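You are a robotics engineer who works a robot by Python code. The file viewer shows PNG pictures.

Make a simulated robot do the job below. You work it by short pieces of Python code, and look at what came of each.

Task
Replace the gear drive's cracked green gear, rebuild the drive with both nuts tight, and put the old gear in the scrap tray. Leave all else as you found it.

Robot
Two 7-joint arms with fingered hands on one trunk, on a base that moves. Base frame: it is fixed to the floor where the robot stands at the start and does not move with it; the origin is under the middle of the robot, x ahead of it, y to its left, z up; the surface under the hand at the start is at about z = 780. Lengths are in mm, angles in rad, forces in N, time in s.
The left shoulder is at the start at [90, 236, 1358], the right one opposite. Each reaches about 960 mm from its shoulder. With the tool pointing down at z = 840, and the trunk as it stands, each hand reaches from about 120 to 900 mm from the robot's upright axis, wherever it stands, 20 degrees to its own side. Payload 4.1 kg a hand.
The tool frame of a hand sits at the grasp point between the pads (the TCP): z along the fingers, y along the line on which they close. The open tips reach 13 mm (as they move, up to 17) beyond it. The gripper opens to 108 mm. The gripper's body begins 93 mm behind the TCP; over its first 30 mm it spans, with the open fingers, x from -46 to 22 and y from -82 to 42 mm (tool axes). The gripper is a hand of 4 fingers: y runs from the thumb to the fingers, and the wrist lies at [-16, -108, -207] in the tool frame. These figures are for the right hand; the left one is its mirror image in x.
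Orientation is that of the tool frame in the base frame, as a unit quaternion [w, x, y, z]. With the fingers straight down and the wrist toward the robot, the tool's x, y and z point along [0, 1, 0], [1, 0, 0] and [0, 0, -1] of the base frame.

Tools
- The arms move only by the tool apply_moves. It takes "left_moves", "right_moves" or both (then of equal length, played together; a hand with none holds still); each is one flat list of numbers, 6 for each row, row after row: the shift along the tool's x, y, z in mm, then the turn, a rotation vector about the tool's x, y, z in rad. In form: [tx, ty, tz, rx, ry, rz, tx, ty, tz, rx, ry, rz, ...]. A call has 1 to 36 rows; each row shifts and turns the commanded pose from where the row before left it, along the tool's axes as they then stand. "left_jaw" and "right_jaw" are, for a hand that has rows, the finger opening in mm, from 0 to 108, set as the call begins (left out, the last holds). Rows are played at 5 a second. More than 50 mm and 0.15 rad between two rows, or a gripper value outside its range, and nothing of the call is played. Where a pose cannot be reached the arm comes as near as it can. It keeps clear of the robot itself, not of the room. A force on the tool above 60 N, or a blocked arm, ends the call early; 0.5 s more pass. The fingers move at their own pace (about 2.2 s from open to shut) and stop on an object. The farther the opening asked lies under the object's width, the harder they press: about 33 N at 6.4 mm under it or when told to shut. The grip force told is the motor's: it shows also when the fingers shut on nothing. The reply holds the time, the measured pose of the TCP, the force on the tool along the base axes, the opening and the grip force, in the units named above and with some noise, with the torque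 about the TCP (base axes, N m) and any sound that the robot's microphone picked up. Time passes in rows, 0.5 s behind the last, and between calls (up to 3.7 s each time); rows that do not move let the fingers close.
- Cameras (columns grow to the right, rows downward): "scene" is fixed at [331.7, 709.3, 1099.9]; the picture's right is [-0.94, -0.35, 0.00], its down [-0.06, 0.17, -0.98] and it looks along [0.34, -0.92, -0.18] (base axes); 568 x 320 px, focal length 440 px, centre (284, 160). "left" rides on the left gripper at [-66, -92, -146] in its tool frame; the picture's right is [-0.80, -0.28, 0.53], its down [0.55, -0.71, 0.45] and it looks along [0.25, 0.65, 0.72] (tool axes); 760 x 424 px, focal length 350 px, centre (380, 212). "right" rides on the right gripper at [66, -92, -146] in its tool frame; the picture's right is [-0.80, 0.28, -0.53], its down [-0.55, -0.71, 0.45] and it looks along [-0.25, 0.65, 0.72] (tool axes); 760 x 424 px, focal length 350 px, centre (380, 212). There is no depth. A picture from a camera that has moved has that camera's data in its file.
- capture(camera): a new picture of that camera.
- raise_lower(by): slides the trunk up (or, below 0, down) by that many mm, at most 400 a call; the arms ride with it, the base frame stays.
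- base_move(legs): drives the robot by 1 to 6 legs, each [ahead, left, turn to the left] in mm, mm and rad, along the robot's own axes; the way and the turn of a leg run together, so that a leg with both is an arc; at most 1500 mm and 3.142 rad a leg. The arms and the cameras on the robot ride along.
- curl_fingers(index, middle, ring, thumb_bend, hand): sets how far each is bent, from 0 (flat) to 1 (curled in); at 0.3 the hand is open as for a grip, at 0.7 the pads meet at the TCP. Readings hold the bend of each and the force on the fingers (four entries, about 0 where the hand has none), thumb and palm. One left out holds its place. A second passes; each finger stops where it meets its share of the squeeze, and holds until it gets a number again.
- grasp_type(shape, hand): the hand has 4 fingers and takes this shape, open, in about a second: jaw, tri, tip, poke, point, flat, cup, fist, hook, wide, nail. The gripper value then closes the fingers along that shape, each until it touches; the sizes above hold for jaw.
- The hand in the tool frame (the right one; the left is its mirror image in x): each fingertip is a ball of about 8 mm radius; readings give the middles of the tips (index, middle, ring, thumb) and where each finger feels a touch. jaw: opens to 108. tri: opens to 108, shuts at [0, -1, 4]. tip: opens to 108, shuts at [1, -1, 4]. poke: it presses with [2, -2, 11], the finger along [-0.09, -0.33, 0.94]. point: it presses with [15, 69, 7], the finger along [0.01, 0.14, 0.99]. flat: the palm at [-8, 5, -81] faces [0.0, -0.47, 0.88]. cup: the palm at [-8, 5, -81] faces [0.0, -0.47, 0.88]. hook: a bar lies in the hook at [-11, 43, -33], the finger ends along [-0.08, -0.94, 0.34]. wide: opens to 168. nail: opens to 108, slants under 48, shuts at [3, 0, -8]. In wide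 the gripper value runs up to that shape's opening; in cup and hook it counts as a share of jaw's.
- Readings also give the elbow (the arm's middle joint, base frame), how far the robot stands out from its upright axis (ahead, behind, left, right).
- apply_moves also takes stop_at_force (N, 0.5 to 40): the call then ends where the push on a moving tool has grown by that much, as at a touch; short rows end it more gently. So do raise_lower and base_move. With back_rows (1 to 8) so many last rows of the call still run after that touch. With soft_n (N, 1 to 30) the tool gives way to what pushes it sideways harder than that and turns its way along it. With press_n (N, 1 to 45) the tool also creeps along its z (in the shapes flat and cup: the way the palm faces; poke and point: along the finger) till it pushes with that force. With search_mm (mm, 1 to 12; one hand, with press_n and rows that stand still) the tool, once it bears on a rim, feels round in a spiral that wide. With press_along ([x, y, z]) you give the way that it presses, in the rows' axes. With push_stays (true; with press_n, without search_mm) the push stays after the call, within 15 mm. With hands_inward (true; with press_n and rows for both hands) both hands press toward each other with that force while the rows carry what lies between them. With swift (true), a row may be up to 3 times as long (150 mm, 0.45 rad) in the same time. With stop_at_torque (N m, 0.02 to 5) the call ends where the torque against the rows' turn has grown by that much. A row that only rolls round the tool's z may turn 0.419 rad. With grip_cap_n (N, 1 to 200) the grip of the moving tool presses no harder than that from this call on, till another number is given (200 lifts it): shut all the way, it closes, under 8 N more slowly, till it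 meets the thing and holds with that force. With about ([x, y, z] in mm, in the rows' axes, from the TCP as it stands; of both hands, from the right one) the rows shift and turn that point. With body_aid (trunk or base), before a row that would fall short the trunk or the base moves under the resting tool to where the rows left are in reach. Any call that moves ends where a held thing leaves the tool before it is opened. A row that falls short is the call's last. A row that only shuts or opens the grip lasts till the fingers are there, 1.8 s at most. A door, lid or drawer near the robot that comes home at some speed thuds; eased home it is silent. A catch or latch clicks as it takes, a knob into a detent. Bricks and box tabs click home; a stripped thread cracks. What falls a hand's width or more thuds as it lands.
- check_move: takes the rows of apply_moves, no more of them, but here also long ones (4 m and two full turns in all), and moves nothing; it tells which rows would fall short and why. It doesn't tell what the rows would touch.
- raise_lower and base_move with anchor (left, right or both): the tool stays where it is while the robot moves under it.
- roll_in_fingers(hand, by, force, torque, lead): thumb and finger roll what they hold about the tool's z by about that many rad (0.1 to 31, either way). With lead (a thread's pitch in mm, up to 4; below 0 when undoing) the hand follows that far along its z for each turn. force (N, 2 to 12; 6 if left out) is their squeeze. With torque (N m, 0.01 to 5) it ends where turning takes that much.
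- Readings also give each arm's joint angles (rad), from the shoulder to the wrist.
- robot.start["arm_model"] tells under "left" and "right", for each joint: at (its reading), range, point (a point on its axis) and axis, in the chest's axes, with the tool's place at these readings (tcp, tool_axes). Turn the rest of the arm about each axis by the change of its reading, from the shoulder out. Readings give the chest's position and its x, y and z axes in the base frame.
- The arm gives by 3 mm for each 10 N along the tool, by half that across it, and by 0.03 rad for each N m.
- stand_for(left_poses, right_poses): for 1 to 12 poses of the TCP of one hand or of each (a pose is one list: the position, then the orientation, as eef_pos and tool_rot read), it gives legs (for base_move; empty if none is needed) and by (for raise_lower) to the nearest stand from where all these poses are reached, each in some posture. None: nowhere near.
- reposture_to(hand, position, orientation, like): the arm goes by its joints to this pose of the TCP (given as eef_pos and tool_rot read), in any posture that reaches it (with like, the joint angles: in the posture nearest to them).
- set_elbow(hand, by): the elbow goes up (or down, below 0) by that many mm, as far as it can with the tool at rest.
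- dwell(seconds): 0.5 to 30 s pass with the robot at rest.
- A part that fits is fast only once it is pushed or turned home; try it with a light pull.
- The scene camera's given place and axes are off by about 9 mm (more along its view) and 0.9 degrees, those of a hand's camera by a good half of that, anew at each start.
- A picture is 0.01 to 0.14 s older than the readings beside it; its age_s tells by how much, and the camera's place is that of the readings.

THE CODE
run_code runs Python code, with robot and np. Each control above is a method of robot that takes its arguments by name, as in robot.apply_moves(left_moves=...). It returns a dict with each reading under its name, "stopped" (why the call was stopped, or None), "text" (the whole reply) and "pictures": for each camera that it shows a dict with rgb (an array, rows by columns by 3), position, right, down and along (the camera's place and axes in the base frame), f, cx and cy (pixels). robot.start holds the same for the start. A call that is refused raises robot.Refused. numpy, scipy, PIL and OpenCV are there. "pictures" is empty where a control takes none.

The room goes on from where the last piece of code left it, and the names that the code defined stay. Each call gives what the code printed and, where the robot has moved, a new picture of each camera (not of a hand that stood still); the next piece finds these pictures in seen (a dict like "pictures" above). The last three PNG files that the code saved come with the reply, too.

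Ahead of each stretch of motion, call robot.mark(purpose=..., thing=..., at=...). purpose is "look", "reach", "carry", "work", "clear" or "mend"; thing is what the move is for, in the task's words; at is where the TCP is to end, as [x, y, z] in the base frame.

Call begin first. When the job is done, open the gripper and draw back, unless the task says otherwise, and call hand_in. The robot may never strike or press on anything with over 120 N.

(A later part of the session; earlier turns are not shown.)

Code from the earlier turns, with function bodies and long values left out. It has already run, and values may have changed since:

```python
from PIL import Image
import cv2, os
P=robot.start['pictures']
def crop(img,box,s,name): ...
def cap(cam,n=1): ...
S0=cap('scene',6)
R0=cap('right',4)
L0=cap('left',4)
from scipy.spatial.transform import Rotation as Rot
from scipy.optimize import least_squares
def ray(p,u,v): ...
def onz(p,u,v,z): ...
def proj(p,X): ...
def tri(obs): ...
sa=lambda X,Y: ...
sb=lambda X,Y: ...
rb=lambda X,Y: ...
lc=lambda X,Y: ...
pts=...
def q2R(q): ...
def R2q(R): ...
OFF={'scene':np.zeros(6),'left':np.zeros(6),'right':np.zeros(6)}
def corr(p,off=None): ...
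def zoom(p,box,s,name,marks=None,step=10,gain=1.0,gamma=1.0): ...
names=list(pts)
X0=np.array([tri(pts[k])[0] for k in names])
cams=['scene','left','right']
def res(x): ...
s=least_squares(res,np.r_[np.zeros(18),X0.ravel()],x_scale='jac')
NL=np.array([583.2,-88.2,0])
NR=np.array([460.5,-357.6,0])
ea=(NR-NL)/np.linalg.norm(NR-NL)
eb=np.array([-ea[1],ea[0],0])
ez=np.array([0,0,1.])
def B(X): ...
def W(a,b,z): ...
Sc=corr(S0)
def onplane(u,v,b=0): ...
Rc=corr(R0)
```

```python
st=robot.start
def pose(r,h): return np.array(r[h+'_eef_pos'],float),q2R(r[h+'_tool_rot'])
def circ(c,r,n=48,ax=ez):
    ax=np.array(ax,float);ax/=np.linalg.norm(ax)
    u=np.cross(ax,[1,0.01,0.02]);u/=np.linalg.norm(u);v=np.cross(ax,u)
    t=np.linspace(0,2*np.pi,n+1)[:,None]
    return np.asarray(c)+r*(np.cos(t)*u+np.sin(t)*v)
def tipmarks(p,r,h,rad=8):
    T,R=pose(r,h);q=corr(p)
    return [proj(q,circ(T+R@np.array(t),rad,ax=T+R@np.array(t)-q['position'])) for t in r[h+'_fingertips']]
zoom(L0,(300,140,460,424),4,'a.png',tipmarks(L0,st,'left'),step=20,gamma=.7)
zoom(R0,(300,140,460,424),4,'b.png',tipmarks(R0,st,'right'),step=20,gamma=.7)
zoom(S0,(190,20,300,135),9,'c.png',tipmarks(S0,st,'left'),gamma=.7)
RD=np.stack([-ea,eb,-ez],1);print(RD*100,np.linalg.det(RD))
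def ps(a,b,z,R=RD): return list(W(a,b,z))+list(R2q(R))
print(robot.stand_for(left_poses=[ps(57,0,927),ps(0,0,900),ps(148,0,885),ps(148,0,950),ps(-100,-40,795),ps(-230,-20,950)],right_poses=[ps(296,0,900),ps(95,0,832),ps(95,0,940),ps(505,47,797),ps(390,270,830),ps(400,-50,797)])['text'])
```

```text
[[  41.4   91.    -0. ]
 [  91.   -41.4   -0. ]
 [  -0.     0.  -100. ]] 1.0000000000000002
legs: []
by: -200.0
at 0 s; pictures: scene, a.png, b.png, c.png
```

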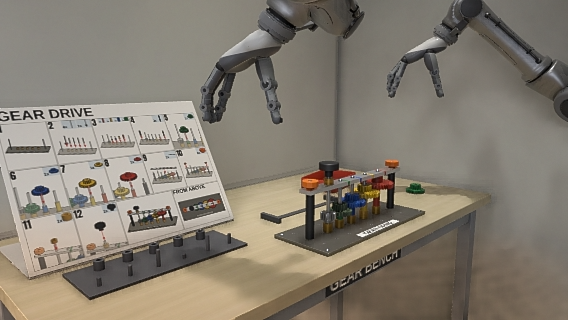

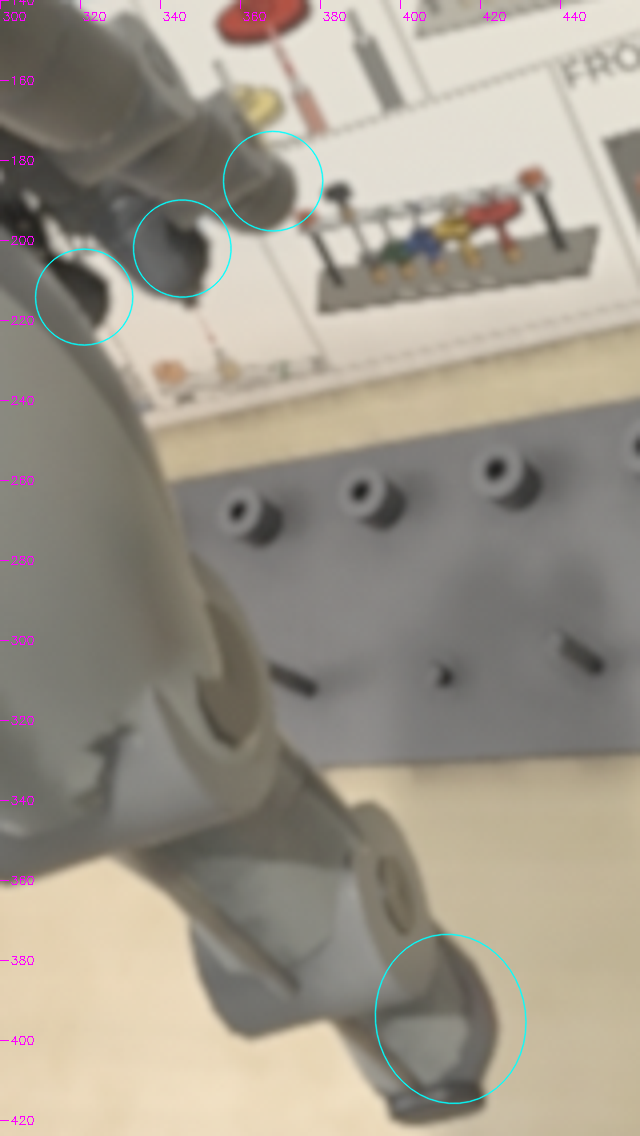

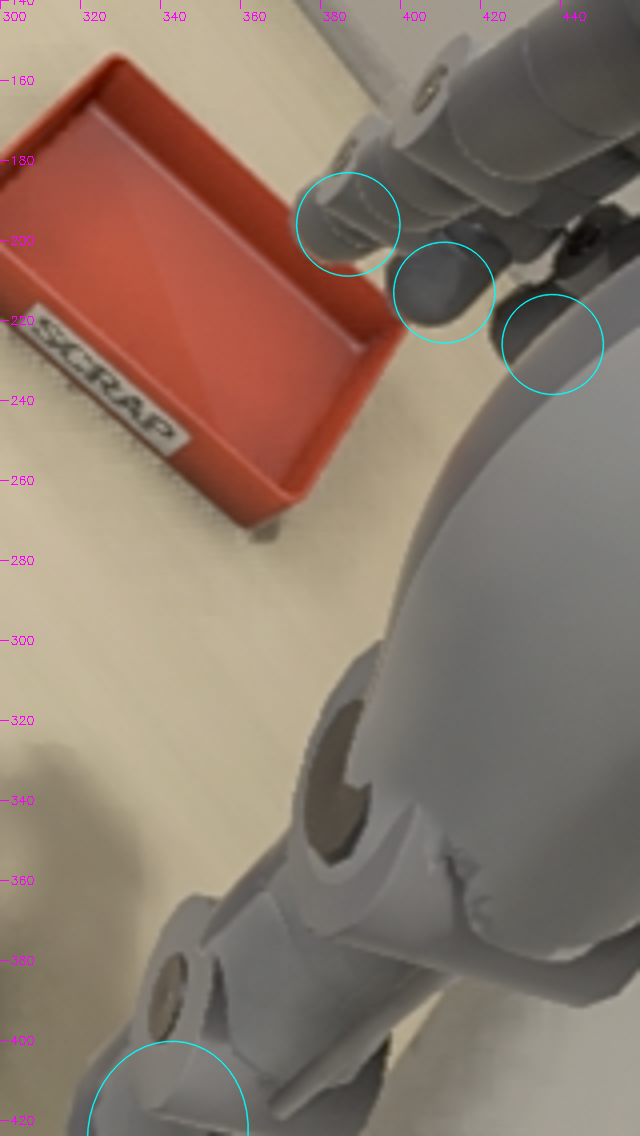

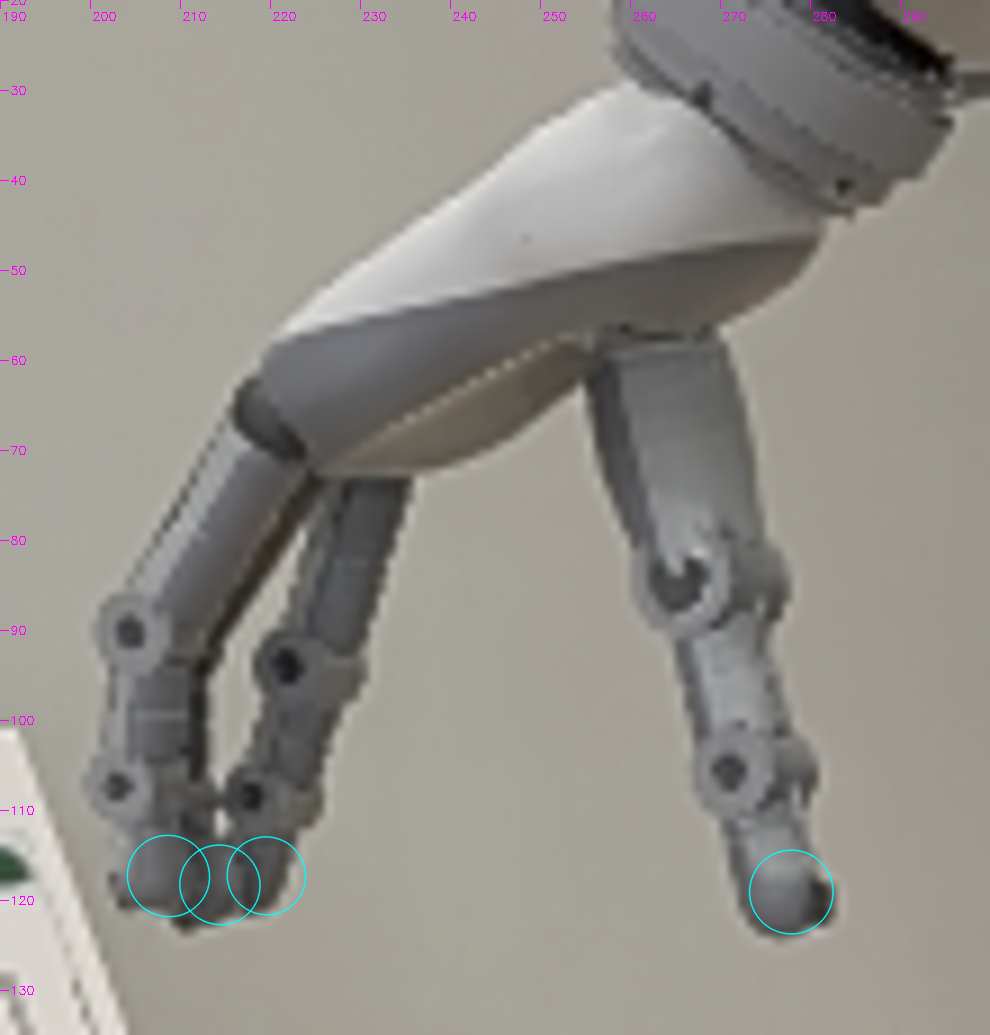

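```python
for h,L in (('left',[ps(57,0,927),ps(0,0,900),ps(148,0,885),ps(148,0,950),ps(-100,-40,795),ps(-160,-60,795),ps(-230,-20,950)]),('right',[ps(296,0,900),ps(95,0,832),ps(95,0,940),ps(505,47,797),ps(390,270,830),ps(400,-50,797),ps(400,100,797)])):
    for p_ in L:
        r=robot.stand_for(**{h+'_poses':[p_]});print(h,B(p_[:3]),r['legs'],r['by'])
CMD={h:pose(st,h) for h in ('left','right')}
R_init=np.array([[0,1,0],[1,0,0],[0,0,-1.]])
def rows_from(poses,start):
    T,R=start;out=[]
    for T2,R2 in poses:
        out+=list(R.T@(T2-T))+list(Rot.from_matrix(R.T@R2).as_rotvec());T,R=T2,R2
    return [float(x) for x in out]
r=robot.check_move(left_moves=rows_from([(W(57,0,1000),RD),(W(57,0,927),RD),(W(57,0,980),RD),(W(-100,-40,980),RD),(W(-100,-40,795),RD),(W(-100,-40,980),RD),(W(148,0,950),RD),(W(148,0,885),RD)],CMD['left']));print(r['text'])
r=robot.check_move(right_moves=rows_from([(W(296,0,1000),RD),(W(296,0,900),RD),(W(95,0,940),RD),(W(95,0,832),RD),(W(95,0,940),RD),(W(505,47,900),RD),(W(505,47,797),RD),(W(390,270,830),RD)],CMD['right']));print(r['text'])
```

```text
left [ 57.  -0. 927.] [] 0.0
left [  0.   0. 900.] [] 0.0
left [148.  -0. 885.] [] 0.0
left [148.  -0. 950.] [] 0.0
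left [-100.  -40.  795.] [] 0.0
left [-160.  -60.  795.] [] 0.0
left [-230.  -20.  950.] [] 0.0
right [296.  -0. 900.] [] 0.0
right [ 95.   0. 832.] [] 0.0
right [ 95.   0. 940.] [] 0.0
right [505.  47. 797.] [] 0.0
right [390. 270. 830.] [] -200.0
right [400. -50. 797.] [] 0.0
right [400. 100. 797.] [] 0.0
every row is in reach
left fingertips at the last pose, as now bent (base frame): [[572.0, -255.0, 881.0], [580.0, -237.0, 881.0], [588.0, -221.0, 885.0], [467.0, -190.0, 883.0]]
every row is in reach
right fingertips at the last pose, as now bent (base frame): [[726.0, -571.0, 828.0], [719.0, -589.0, 828.0], [711.0, -605.0, 832.0], [608.0, -535.0, 829.0]]
at 0 s; pictures: scene
```

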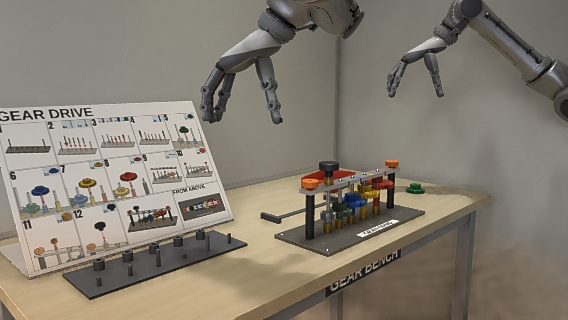

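```python
from scipy.spatial.transform import Slerp
LAST={'r':st}; LOG=[]
def Rz(t): return Rot.from_rotvec([0,0,t]).as_matrix()
def cur(h): return pose(LAST['r'],h)
def show(r,h):
    T,R=pose(r,h);e=Rot.from_matrix(RD.T@R).as_rotvec()
    F=np.array(r[h+'_wrist_force']);M=np.array(r[h+'_torque'])
    print(f"t={r['time']} {h} abz={B(T)} rot(deg,tool)={np.degrees(e)} Fabz={np.array([F@ea,F@eb,F[2]])} Mabz={[round(float(x),2) for x in (M@ea,M@eb,M[2])]} w={r[h+'_width']} g={r[h+'_grip_force']} stop={r['stopped']}")
    print('   tips',r[h+'_fingertips'],'ff',r[h+'_finger forces'])
    known=('time','left_','right_','trunk','robot x','stands','chest')
    for l in r['text'].split('\n'):
        if not l.startswith(known) or 'touch' in l: print('   >',l)
def done(r,h):
    LAST['r']=r;LOG.append({k:v for k,v in r.items() if k!='pictures'});show(r,h);return r
def plan(start,wps,vmax=42,v0=12,v1=8,acc=12,rad=40,wmax=0.13):
    T0,R0_=start
    Ps=[np.array(T0,float)]+[np.array(w[0],float) for w in wps];Rs=[R0_]+[w[1] for w in wps]
    pts_=[Ps[0]];us=[0.]
    for i in range(1,len(Ps)-1):
        d0=Ps[i]-Ps[i-1];d1=Ps[i+1]-Ps[i];l0=np.linalg.norm(d0);l1=np.linalg.norm(d1)
        rr=wps[i-1][2] if len(wps[i-1])>2 else rad
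        f0=min(rr/l0,.5);f1=min(rr/l1,.5)
        A=Ps[i]-d0*f0;C=Ps[i]+d1*f1
        for t in np.linspace(0,1,21):
            pts_.append((1-t)**2*A+2*t*(1-t)*Ps[i]+t*t*C);us.append((1-t)**2*(i-f0)+2*t*(1-t)*i+t*t*(i+f1))
    pts_.append(Ps[-1]);us.append(len(Ps)-1.)
    pts_=np.array(pts_);us=np.array(us)
    sl=Slerp(np.arange(len(Rs)),Rot.from_matrix(np.array(Rs)));Q=sl(np.clip(us,0,len(Rs)-1))
    ds=np.maximum(np.linalg.norm(np.diff(pts_,axis=0),axis=1),(Q[:-1].inv()*Q[1:]).magnitude()*vmax/wmax)+1e-9
    S=np.r_[0,np.cumsum(ds)];Lt=S[-1]
    for n in range(1,200):
        k=np.arange(n);v=np.minimum(np.minimum(v0+acc*k,v1+acc*(n-1-k)),vmax)
        if v.sum()>=Lt:break
    sk=np.cumsum(v)*Lt/v.sum()
    return [(np.array([np.interp(s_,S,pts_[:,j]) for j in range(3)]),sl(np.clip(np.interp(s_,S,us),0,len(Rs)-1)).as_matrix()) for s_ in sk]
def go(h,wps,jaw=None,still=0,start=None,pre=0,opts={},**kw):
    start=start or cur(h)
    rows=[0.]*6*pre+rows_from(plan(start,wps,**kw),start)+[0.]*6*still
    assert len(rows)<=216,len(rows)/6
    a={h+'_moves':rows};a.update(opts)
    if jaw is not None:a[h+'_jaw']=jaw
    return done(robot.apply_moves(**a),h)
def hold(h,n=1,jaw=None,**opts):
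    a={h+'_moves':[0.]*6*n};a.update(opts)
    if jaw is not None:a[h+'_jaw']=jaw
    return done(robot.apply_moves(**a),h)
def mark(p,t,X): robot.mark(purpose=p,thing=t,at=[float(round(x,1)) for x in X])
def cap(cam,n=3):
    ps_=[robot.capture(camera=cam)['pictures'][cam] for i in range(n)]
    p=dict(ps_[0]);p['rgb']=np.clip(np.mean([q['rgb'].astype(float) for q in ps_],0)+.5,0,255).astype(np.uint8)
    for k in('position','right','down','along'):p[k]=np.mean([q[k] for q in ps_],0)
    p['sd']=np.std([q['position'] for q in ps_],0);p['cam']=cam;p['r']=LAST['r']
    return p
mark('reach','black knob',W(57.5,0,927))
done(robot.grasp_type(shape='tri',hand='left'),'left')
r=go('left',[(W(50,0,1010),RD),(W(57.5,0,975),RD)],jaw=70,still=1)
L1=cap('left',4);S1=cap('scene',3);print(L1['sd'],L1['position'],r['pictures']['left']['position'])
print(robot.capture(camera='left')['text'])
zoom(L1,(300,150,700,424),3.3,'a.png',tipmarks(L1,r,'left')+[proj(corr(L1),circ(W(57.5,0,930),20)),proj(corr(L1),circ(W(0,0,903.6),15.5))],step=20,gamma=.7)
```

```text
t=0.9 left abz=[-113.4   49.7 1030.8] rot(deg,tool)=[  0.1   0.1 -24.5] Fabz=[ 0.9  0.4 -0.6] Mabz=[0.02, -0.0, -0.02] w=105.6 g=0.1 stop=None
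   tips [[-9.6, 60.3, 4.4], [9.6, 61.1, 3.5], [27.1, -8.2, -56.8], [6.4, -61.5, 1.7]] ff [0.0, 0.0, 0.0, 0.0, 0.0, 0.1]
t=3.5 left abz=[ 55.4  -2.7 974.6] rot(deg,tool)=[0.1 0.1 0. ] Fabz=[-0.4 -0.2 -0.2] Mabz=[0.0, 0.0, 0.0] w=70.7 g=0.1 stop=None
   tips [[-10.5, 42.0, 3.7], [10.0, 42.0, 4.1], [26.4, -7.6, -59.3], [5.1, -42.8, 3.2]] ff [0.0, 0.0, 0.1, 0.0, 0.0, 0.1]
   > left joints allow a turn about the tool's z of: [1.047, -1.92]
Traceback (most recent call last):
  File "code8", line 58, in <module>
    L1=cap('left',4);S1=cap('scene',3);print(L1['sd'],L1['position'],r['pictures']['left']['position'])
                                                                     ~~~~~~~~~~~~~^^^^^^^^
KeyError: 'left'
at 4 s; pictures: scene, left
```

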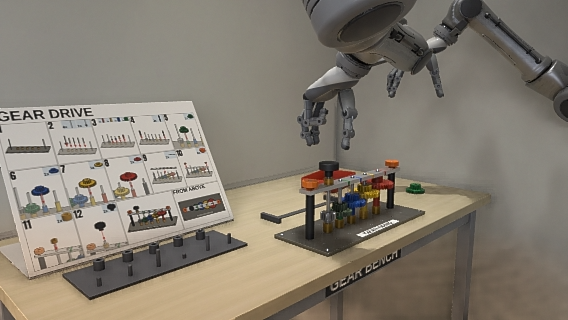

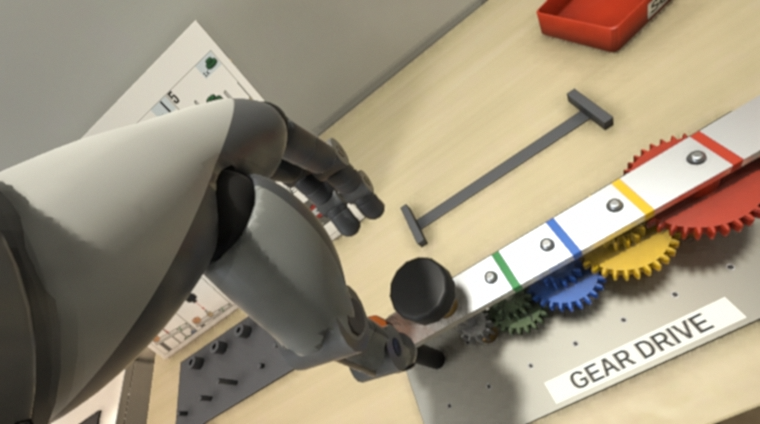

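```python
print(r['text']);print(r['pictures'].keys())
print(L1['sd'],L1['position'],seen['left']['position'])
print(robot.capture(camera='left')['text'])
T,R=pose(r,'left');print(R.T@(L1['position']-T))
T,R=pose(st,'left');print(R.T@(L0['position']-T),R.T@(P['left']['position']-T))
T,R=pose(st,'right');print(R.T@(R0['position']-T),R.T@(P['right']['position']-T))
zoom(L1,(340,130,760,424),3.3,'a.png',tipmarks(L1,r,'left')+[proj(corr(L1),circ(W(57.5,0,930),20))]+[proj(corr(L1),W(a,0,889.8)) for a in (95.5,137.5,183.6,234)],step=20,gamma=.7)
```

```text
time: 3.5
left_eef_pos: [557.8, -137.5, 974.6]
left_tool_rot: [-0.001, 0.841, 0.541, 0.0]
left_wrist_force: [0.0, 0.4, -0.2]
left_torque: [0.0, 0.0, 0.0]
left_width: 70.7
left_grip_force: 0.1
left_shape: tri
left_bend: [0.44, 0.44, 0.95, 0.43]
left_finger forces: [0.0, 0.0, 0.1, 0.0, 0.0, 0.1]
left_fingertips: [[-10.5, 42.0, 3.7], [10.0, 42.0, 4.1], [26.4, -7.6, -59.3], [5.1, -42.8, 3.2]]
left_joint angles: [1.105, 0.321, -1.45, 1.822, 0.452, -1.337, 1.401]
left_elbow: [436.0, 261.5, 1190.2]
right_eef_pos: [424.3, -526.0, 1058.9]
right_tool_rot: [-0.001, 0.707, 0.707, 0.0]
right_wrist_force: [0.6, 1.2, -0.9]
right_torque: [-0.02, 0.01, 0.0]
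right_width: 107.8
right_grip_force: 0.0
right_shape: jaw
right_bend: [0.3, 0.3, 0.3, 0.3]
right_finger forces: [0.1, 0.0, 0.0, 0.0, 0.0, 0.1]
right_fingertips: [[9.5, 61.3, 3.8], [-9.9, 61.6, 4.2], [-28.9, 61.8, -0.1], [-6.7, -60.7, 1.6]]
right_joint angles: [-0.136, 0.681, 0.51, 2.32, 0.855, -1.658, 0.124]
right_elbow: [49.0, -491.7, 1057.8]
left joints allow a turn about the tool's z of: [1.047, -1.92]
trunk travel left (down, up): [-853.0, 87.0]
robot x, y, heading: [-0.7, -1.1, -0.003]
stands out: [634.0, 289.0, 327.0, 582.0]
chest position: [4.6, -3.7, 1346.5]
chest axes: [[1.0, 0.0, -0.003], [0.0, 1.0, 0.002], [0.003, -0.002, 1.0]]
dict_keys([])
[0. 0. 0.] [ 447.6 -160.3 1121.6] [ 447.6 -160.3 1121.6]
taken
[ -66.3  -91.1 -146.9]
[ -64.5  -93.  -146.1] [ -64.5  -93.  -146.1]
[  66.4  -92.5 -145.6] [  66.4  -92.5 -145.6]
at 4 s; pictures: a.png
```

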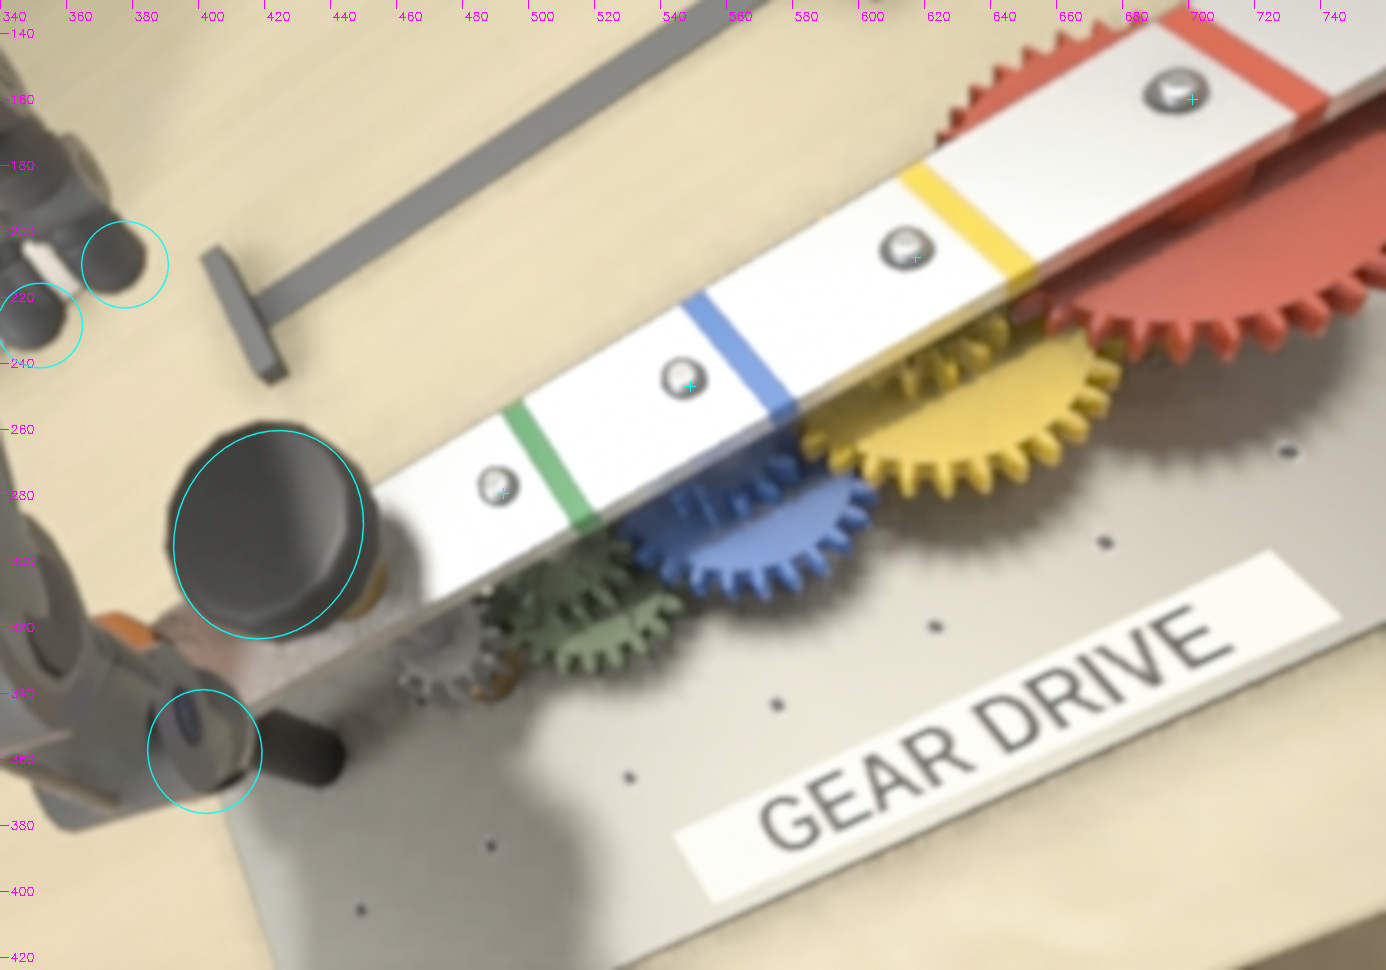

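```python
zoom(L1,(165,310,295,424),9,'a.png',gamma=.7)
zoom(L1,(520,0,690,140),7,'b.png',gamma=.8)
zoom(L0,(340,220,530,340),7,'c.png',gamma=.7)
```

```text
at 4 s; pictures: a.png, b.png, c.png
```

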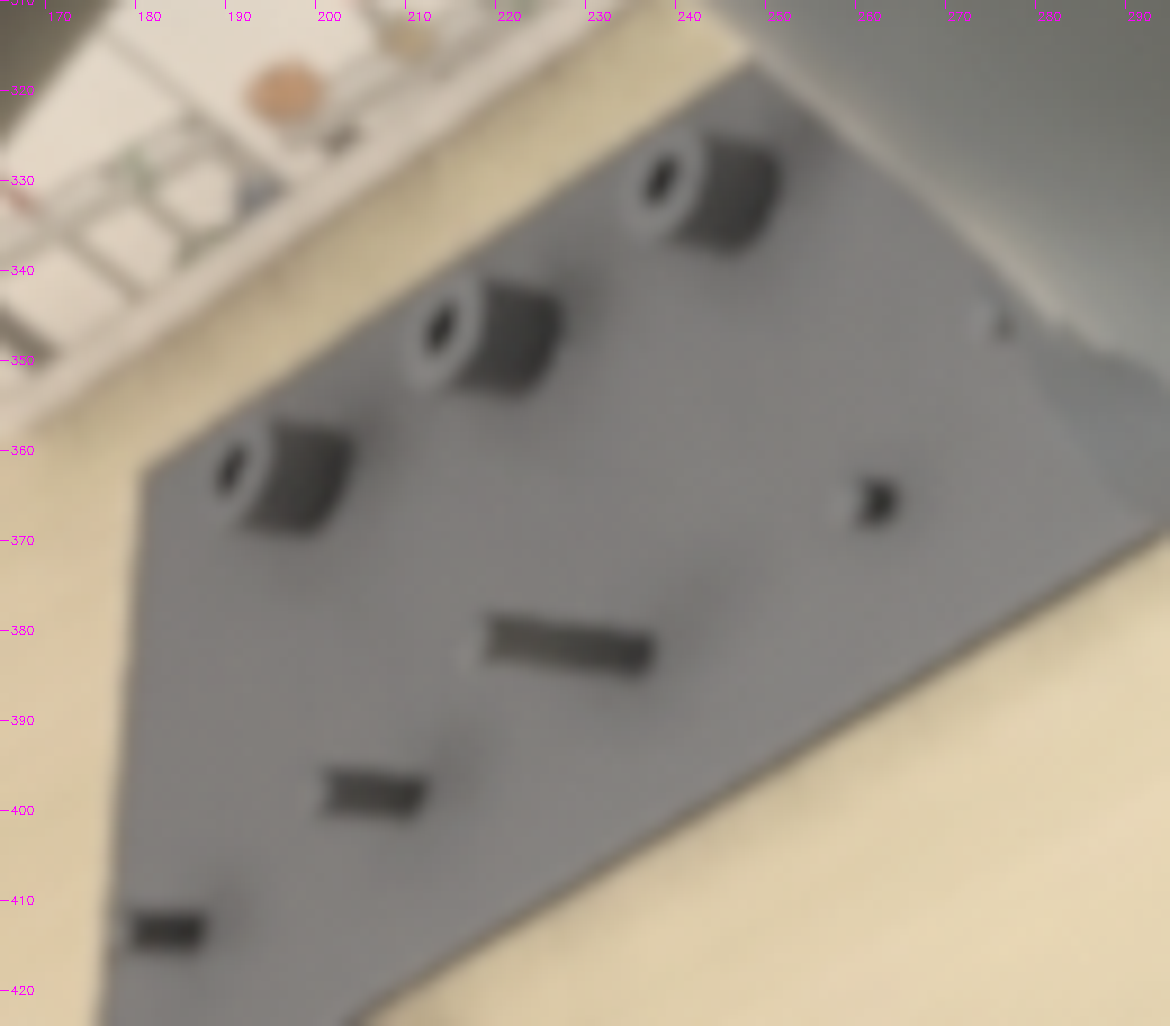

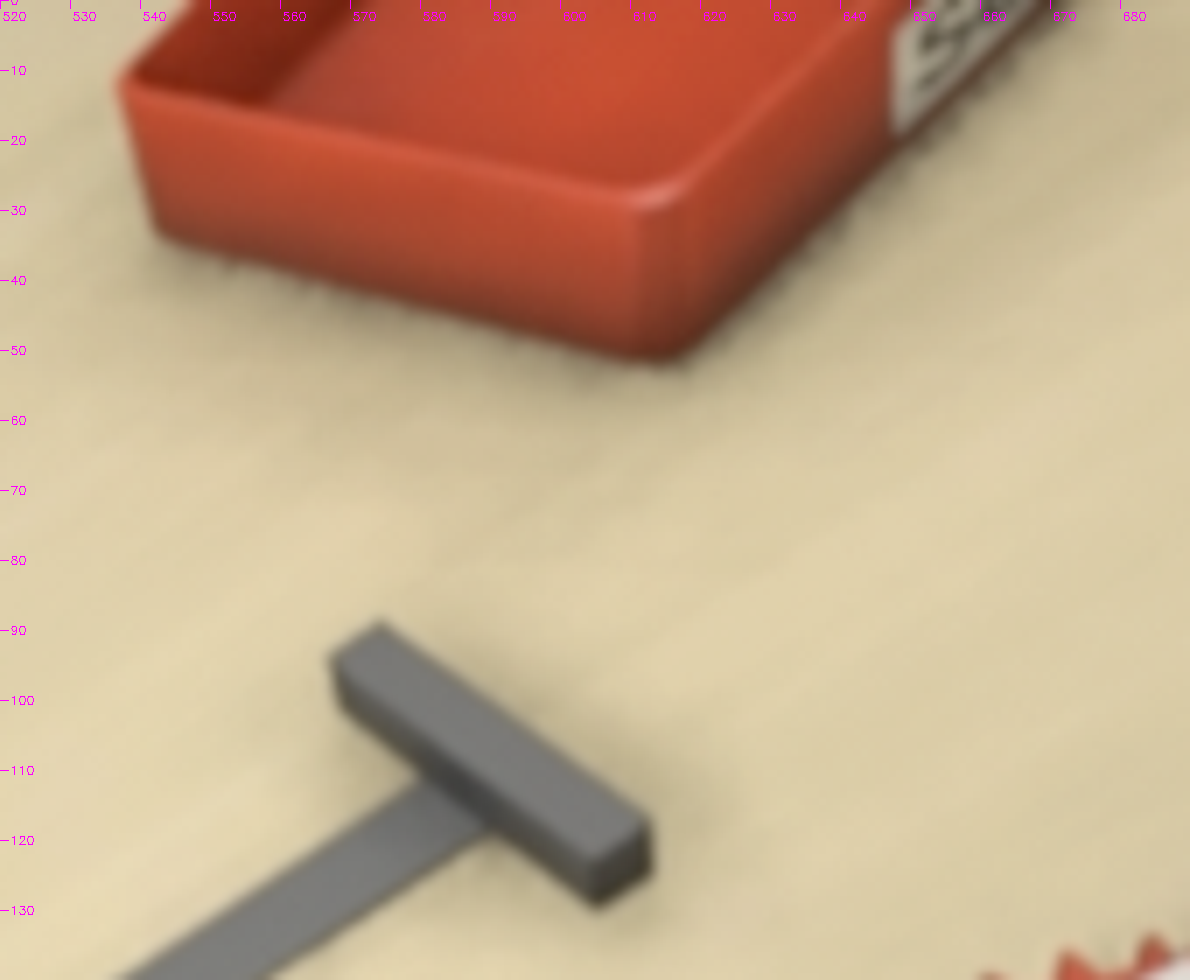

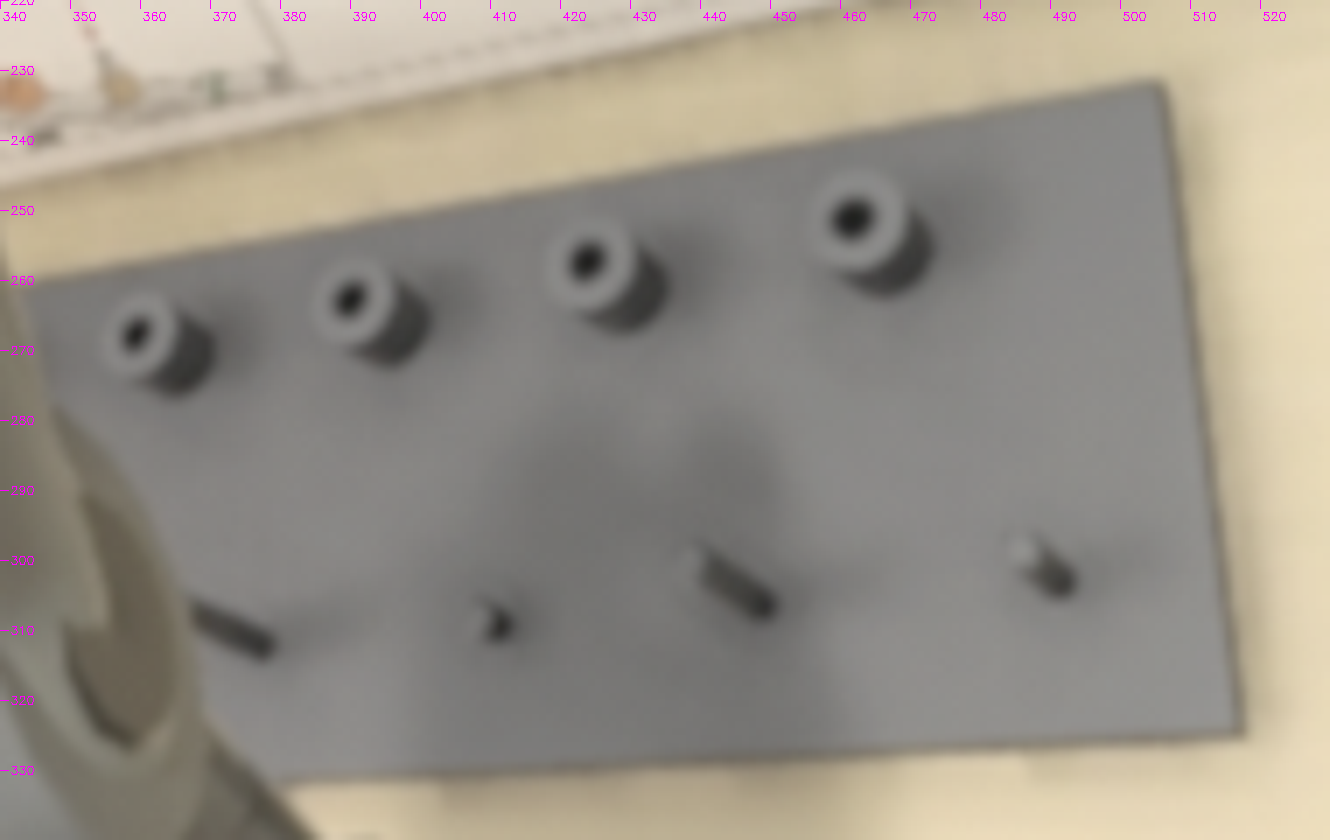

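```python
zoom(L0,(580,190,760,424),5,'a.png',gamma=1.0)
zoom(L1,(390,190,450,260),14,'b.png',gamma=.8)
zoom(R0,(0,20,260,290),4.5,'c.png',gamma=.8,step=20)
```

```text
at 4 s; pictures: a.png, b.png, c.png
```

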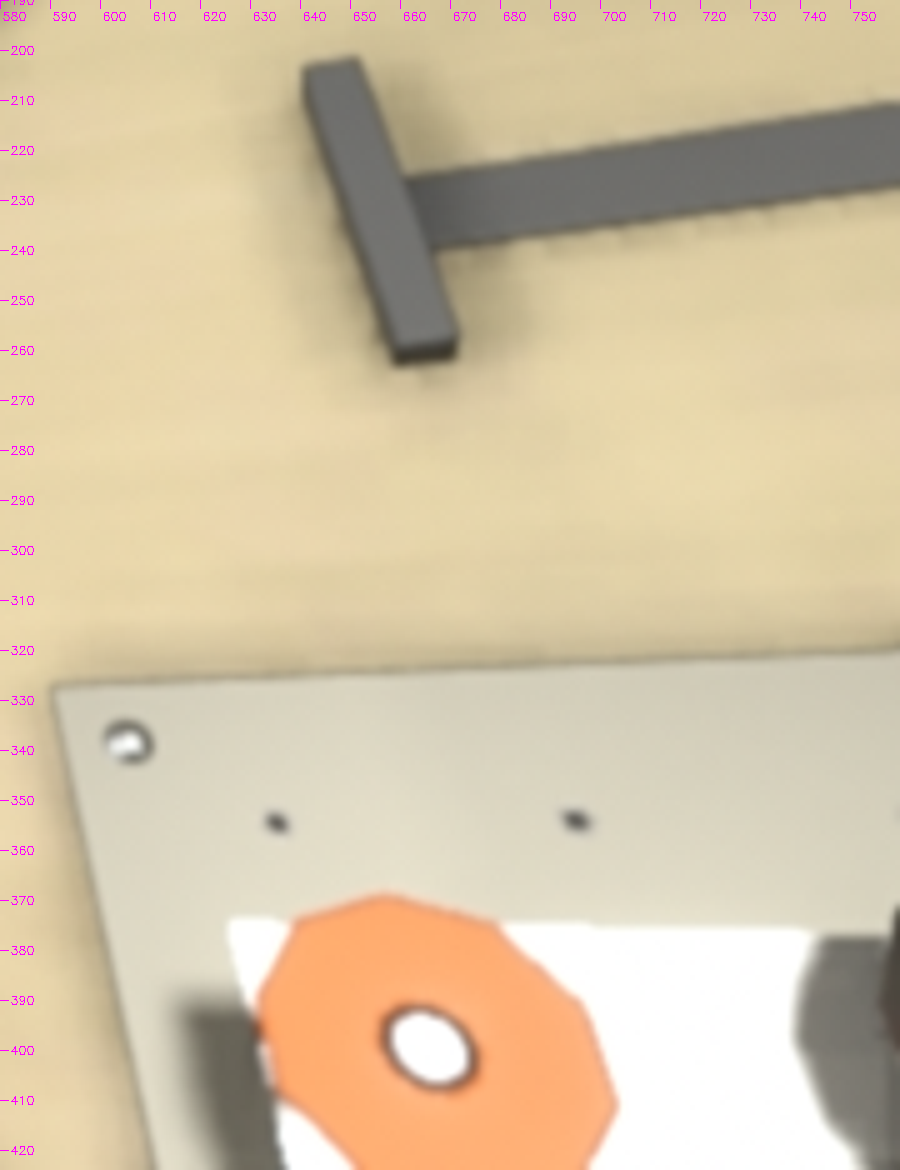

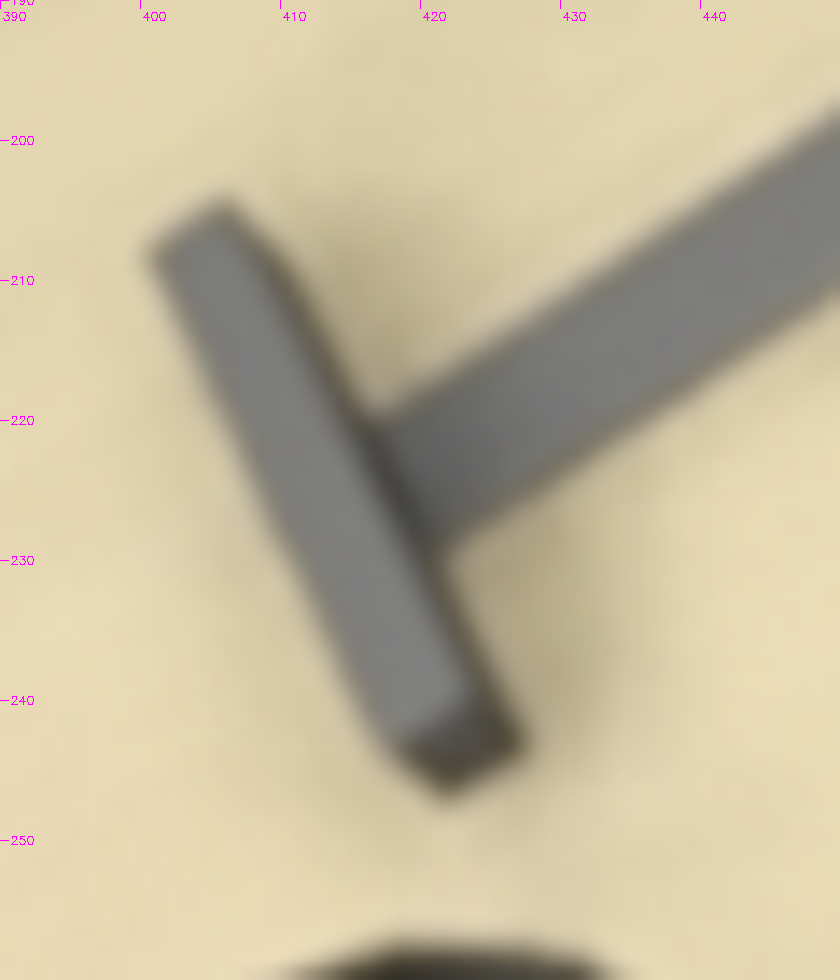

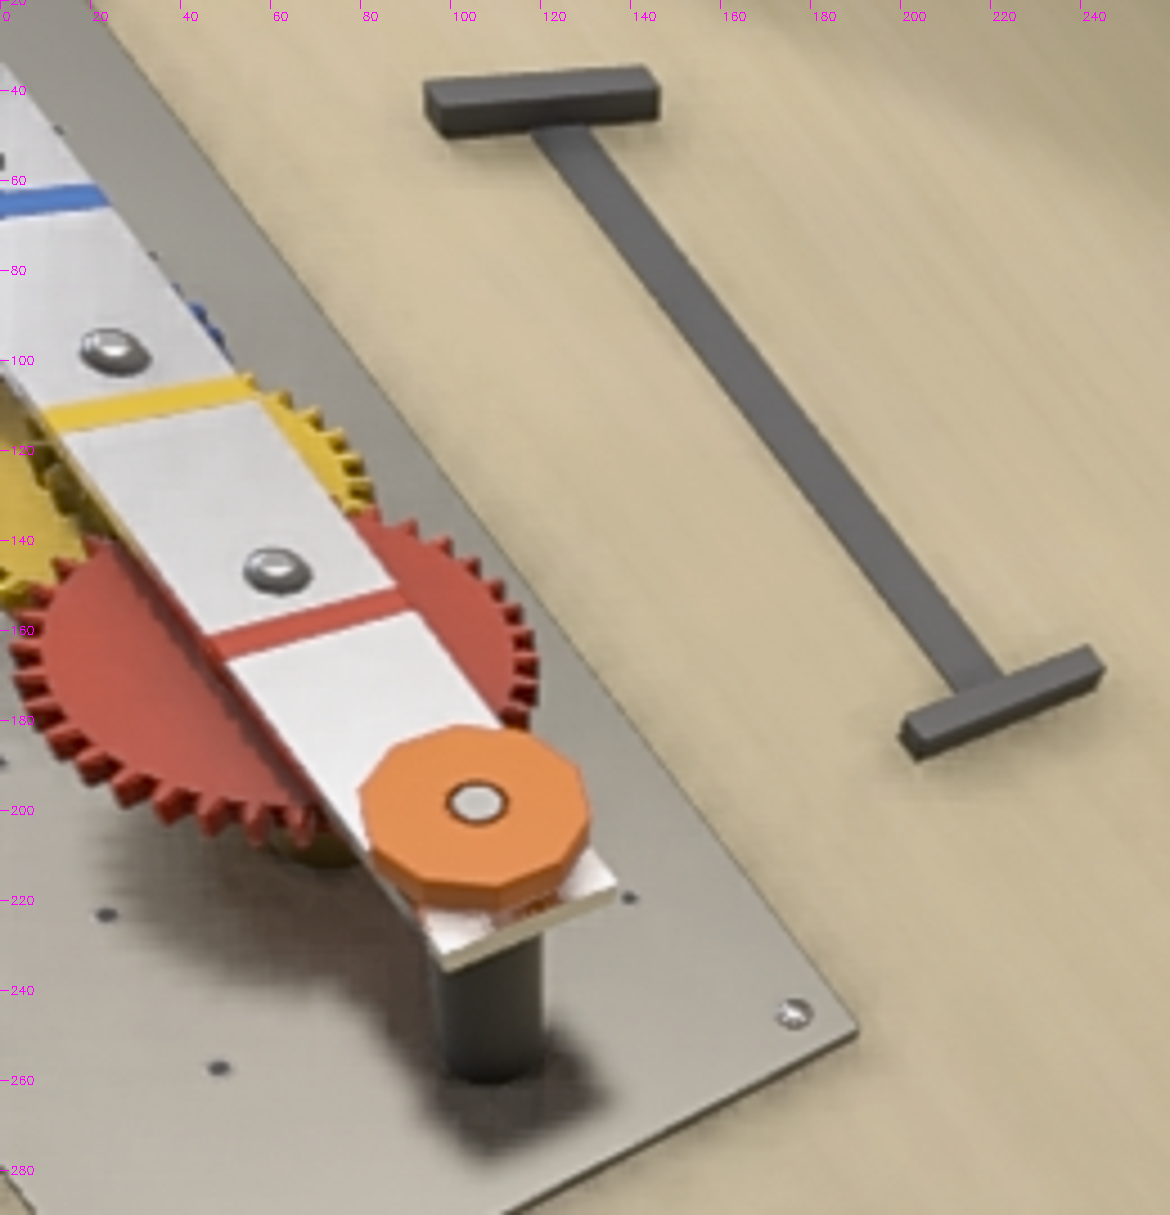

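```python
def blob(p,u,v,r=5,sign=1):
    g=p['rgb'].astype(float).mean(2)*sign
    for it in range(4):
        x0,y0=int(round(u-.5)),int(round(v-.5))
        ys,xs=np.mgrid[max(y0-r,0):min(y0+r+1,g.shape[0]),max(x0-r,0):min(x0+r+1,g.shape[1])];w=g[ys,xs]
        d=np.hypot(xs+.5-u,ys+.5-v);bg=np.median(w[(d>r-1.5)&(d<r+.5)]);m=w[d<r].min()
        ww=np.clip(bg-w-0.3*(bg-m),0,None)*(d<r)
        u,v=(ww*(xs+.5)).sum()/ww.sum(),(ww*(ys+.5)).sum()/ww.sum()
    return (p,u,v)
l1=lambda X,Y:(L1,340+X/3.3,130+Y/3.3)
dots=[blob(*l1(*x)) for x in [(361,910),(491,846),(629,777),(777,705),(936,627),(1105,542),(1288,452)]]+[blob(R0,48.5,257.3),blob(R0,23.6,223.3),blob(R0,139.8,219.5,3),blob(L0,635.3,354.4),blob(L0,695.2,354,6)]
for p,u,v in dots: print(p['cam'],round(u,1),round(v,1),B(onz(corr(p),u,v,785.7)))
```

```text
left 449.5 405.9 [ -6.  -37.5 785.7]
left 488.9 386.5 [ 34.6 -37.3 785.7]
left 530.8 365.8 [ 75.2 -37.2 785.7]
left 575.6 343.7 [115.6 -37.  785.7]
left 623.5 320.0 [155.9 -36.8 785.7]
left 675.0 294.5 [196.2 -36.5 785.7]
left 730.3 266.7 [236.5 -36.  785.7]
right 48.7 257.4 [275.5 -39.4 785.7]
right 23.9 223.4 [235.4 -39.4 785.7]
right 139.9 219.6 [275.1  41.  785.7]
left 635.5 354.6 [ -5.6  39.8 785.7]
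left 695.3 354.1 [ 34.8  40.  785.7]
at 4 s; pictures: none, as the robot has not moved
```

```python
# model: each landmark is (a,b,z), each coordinate a name of a parameter, a number, or a function
PAR=dict(ox=583.2,oy=-88.2,th=np.radians(24.5),da=-5.6,dd=40.,db=39.5,zp=785.7,zs=889.8,zb=886.,zn=903.6,anr=296.,
  ag=95.5,ab=137.5,ay=183.6,ar=234.,sa=-152.2,sd=50.4,sb=155.,sz=800.3,r1=33.,r2=261.,rb1=121.,rb2=181.,rz=792.,rw=10.)
LM={};OBS=[]
def lm(name,spec,*obs,sig=.4):
    if spec is not None:
        if isinstance(spec,np.ndarray):
            for k,v in zip('abz',spec):PAR[name+'_'+k]=v
            spec=lambda p,n=name:(p[n+'_a'],p[n+'_b'],p[n+'_z'])
        LM[name]=spec
    for o in obs:OBS.append((name,o[0],o[1],o[2],sig))
for i in range(8):
    LM['dn%d'%i]=lambda p,i=i:(p['da']+i*p['dd'],-p['db'],p['zp'])
    LM['df%d'%i]=lambda p,i=i:(p['da']+i*p['dd'],p['db'],p['zp'])
for n,o in zip(['dn0','dn1','dn2','dn3','dn4','dn5','dn6','dn7','dn6','df7','df0','df1'],dots):lm(n,None,o,sig=.2)
lm('nl',lambda p:(0,0,p['zn']),sa(351,283),(L0,665.9,399.5))
lm('nr',lambda p:(p['anr'],0,p['zn']),sa(924,144),(R0,106.0,198.3))
lm('sg',lambda p:(p['ag'],0,p['zs']),(S0,340.3,179.8),l1(495,484),sig=.8)
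lm('sb',lambda p:(p['ab'],0,p['zs']),(S0,352.3,176.5),l1(683,374),sig=.8)
lm('sy',lambda p:(p['ay'],0,p['zs']),(S0,364.7,173.4),l1(907,243),rb(100,387),sig=.8)
lm('sr',lambda p:(p['ar'],0,p['zs']),(S0,377.4,170),l1(1180,84),rb(245,582),sig=.8)
for i in range(5): LM['so%d'%i]=lambda p,i=i:(p['sa']-i*p['sd'],p['sb'],p['sz'])
for i,(u,v) in enumerate([(461.7,251.2),(424,257.3),(390,262.8),(359.4,267.8)]):lm('so%d'%i,None,(L0,u,v),sig=.25)
for i,(u,v) in enumerate([(238.5,329.9),(213.9,346.5),(190.8,362.1)]):lm('so%d'%(i+2),None,(L1,u,v),sig=.25)
for i,o in enumerate([sb(1001,706),sb(889,738),sb(768,771),sb(637,808),sb(494,850)]):lm('so%d'%i,None,o)
lm('rLfo',lambda p:(p['r1'],p['rb2'],p['rz']),(L0,640.6,203),(L1,400.3,207.8),(R0,143.3,34.5))
lm('rLfi',lambda p:(p['r1']+p['rw'],p['rb2'],p['rz']),(L0,651.7,201.2),(L1,406.2,203.6),(R0,146.7,39.3))
lm('rLno',lambda p:(p['r1'],p['rb1'],p['rz']),(L0,658.6,259),(L1,417.3,243.2),(R0,94,38))
lm('rRfi',lambda p:(p['r2'],p['rb2'],p['rz']),(L1,566.7,93.7),(R0,242,163.2))
lm('rRfo',lambda p:(p['r2']+p['rw'],p['rb2'],p['rz']),(L1,574.5,88.6),(R0,245.8,168.5))
lm('rRno',lambda p:(p['r2']+p['rw'],p['rb1'],p['rz']),(L1,613,117),(R0,204,185.3))
PAR.update(pa1=-35.,pa2=330.,pb1=-73.,pb2=64.)
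lm('pfl',lambda p:(p['pa1'],p['pb2'],p['zp']),sa(101,663),(L0,590.3,327),rb(20,5))
lm('pnr',lambda p:(p['pa2'],p['pb1'],p['zp']),sa(1154,500),rb(148,1311))
lm('pfr',lambda p:(p['pa2'],p['pb2'],p['zp']),(R0,190.7,248.3))
lm('pnl',lambda p:(p['pa1'],p['pb1'],p['zp']),sa(481,797))
lm('gnew',np.array([505.3,47.4,802]),sa(1089,308),(R0,276.3,384))
lm('kfr',np.array([-102.4,179,783]),sb(1068,703),(L0,506,231.3))
lm('knr',np.array([-102.4,70.6,783]),sb(1237,768),(L0,517.3,324.5))
lm('kfl',np.array([-402.4,179,783]),sb(315,926),(L1,180.7,362.3))
PRI={}
def frame(p):
    e=np.array([-np.sin(p['th']),-np.cos(p['th']),0]);return np.array([p['ox'],p['oy'],0]),e,np.array([-e[1],e[0],0])
def BA(verbose=True,sp=.15,sr=.0004):
    keys=list(PAR);pics=[]
    for o in OBS:
        if not any(o[1] is q for q in pics):pics.append(o[1])
    idx=[[q is o[1] for q in pics].index(True) for o in OBS];nk=len(keys)
    def f(x,full=False):
        p=dict(zip(keys,x[18:18+nk]));O,e1,e2=frame(p);po=x[18+nk:].reshape(-1,6)
        cs=[corr(q,x[6*cams.index(q['cam']):][:6]+(po[i] if q['cam']!='scene' else 0)) for i,q in enumerate(pics)]
        r=[]
        for (n,q,u,v,sg),i in zip(OBS,idx):
            a,b,z=LM[n](p);r.append((proj(cs[i],O+a*e1+b*e2+z*ez)-[u,v])/(1 if full else sg))
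        if full:return np.array(r)
        r=list(np.ravel(r))
        for i,c in enumerate(cams):
            s_=1 if c=='scene' else .55
            r+=list(x[6*i:6*i+3]/(s_*np.array([5,5,8])))+list(x[6*i+3:6*i+6]/(s_*0.01))
        r+=list((po/np.r_[[sp]*3,[sr]*3]).ravel())
        for k,(fn,sg) in PRI.items():r+=list(np.atleast_1d(fn(p))/sg)
        return np.array(r)
    s_=least_squares(f,np.r_[np.concatenate([OFF[c] for c in cams]),[PAR[k] for k in keys],np.zeros(6*len(pics))],x_scale='jac',loss='soft_l1',f_scale=2)
    sd=np.sqrt(np.diag(np.linalg.pinv(s_.jac.T@s_.jac)))
    for i,c in enumerate(cams):
        OFF[c]=s_.x[6*i:6*i+6].copy();print(c,OFF[c][:3],np.round(np.degrees(OFF[c][3:]),2).tolist(),'sd',sd[6*i:6*i+3])
    PAR.update(zip(keys,s_.x[18:18+nk]))
    print('cost',s_.cost,len(OBS));print({k:(round(float(np.degrees(PAR[k]) if k=='th' else PAR[k]),2),round(float(sd[18+i]),2)) for i,k in enumerate(keys)})
    for o,r_ in zip(OBS,f(s_.x,True)):
        if verbose and np.abs(r_).max()>2*o[4]:print(o[0],o[1]['cam'],round(o[2]),round(o[3]),r_)
BA()
```

```text
code13:65: RuntimeWarning: invalid value encountered in sqrt
  sd=np.sqrt(np.diag(np.linalg.pinv(s_.jac.T@s_.jac)))
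scene [-2.4  0.8 16.3] [0.16, -0.36, -0.11] sd [2.7 3.6 3.2]
left [ 1.7  5.4 -6.6] [-0.22, 0.22, -0.07] sd [1.7 2.5 2.5]
right [ 7.3 -1.1  4.9] [-0.27, 0.16, 0.03] sd [4.  2.1 2.8]
cost 28.7246920305036 68
{'ox': (580.4, 2.02), 'oy': (-91.29, 1.69), 'th': (24.12, 0.0), 'da': (-4.71, 0.28), 'dd': (39.91, 0.23), 'db': (39.83, 0.25), 'zp': (789.36, 3.24), 'zs': (891.76, 3.05), 'zb': (-1036.56, nan), 'zn': (906.04, 3.07), 'anr': (294.97, 1.73), 'ag': (94.25, 0.79), 'ab': (136.78, 0.93), 'ay': (182.87, 1.12), 'ar': (233.13, 1.38), 'sa': (-149.39, 0.8), 'sd': (49.81, 0.3), 'sb': (154.92, 0.94), 'sz': (803.38, 3.46), 'r1': (32.89, 0.45), 'r2': (258.32, 1.56), 'rb1': (120.15, 0.73), 'rb2': (179.11, 1.03), 'rz': (794.38, 3.28), 'rw': (9.0, 0.26), 'pa1': (-33.82, 0.43), 'pa2': (328.82, 1.92), 'pb1': (-73.58, 0.51), 'pb2': (64.13, 0.44), 'gnew_a': (503.75, 2.98), 'gnew_b': (45.8, 0.73), 'gnew_z': (805.78, 3.82), 'kfr_a': (-99.65, 0.7), 'kfr_b': (179.02, 1.25), 'kfr_z': (785.95, 3.67), 'knr_a': (-99.65, 0.65), 'knr_b': (70.57, 0.62), 'knr_z': (786.79, 3.46), 'kfl_a': (-397.83, 2.23), 'kfl_b': (179.14, 1.3), 'kfl_z': (785.98, 3.62)}
rLno left 659 259 [ 1.  -0.1]
rRno right 204 185 [ 1.2 -0.6]
at 4 s; pictures: none, as the robot has not moved
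```

```python
PAR.pop('zb')
zoom(S1,(290,100,380,200),11,'a.png',tipmarks(dict(S1),r,'left',6.5),gamma=.7)
zoom(L1,(325,180,405,250),12,'b.png',tipmarks(L1,r,'left',6.5),gamma=.6)
zoom(R0,(360,170,450,245),12,'c.png',tipmarks(R0,st,'right',6.5),gamma=.6)
```

```text
at 4 s; pictures: a.png, b.png, c.png
```

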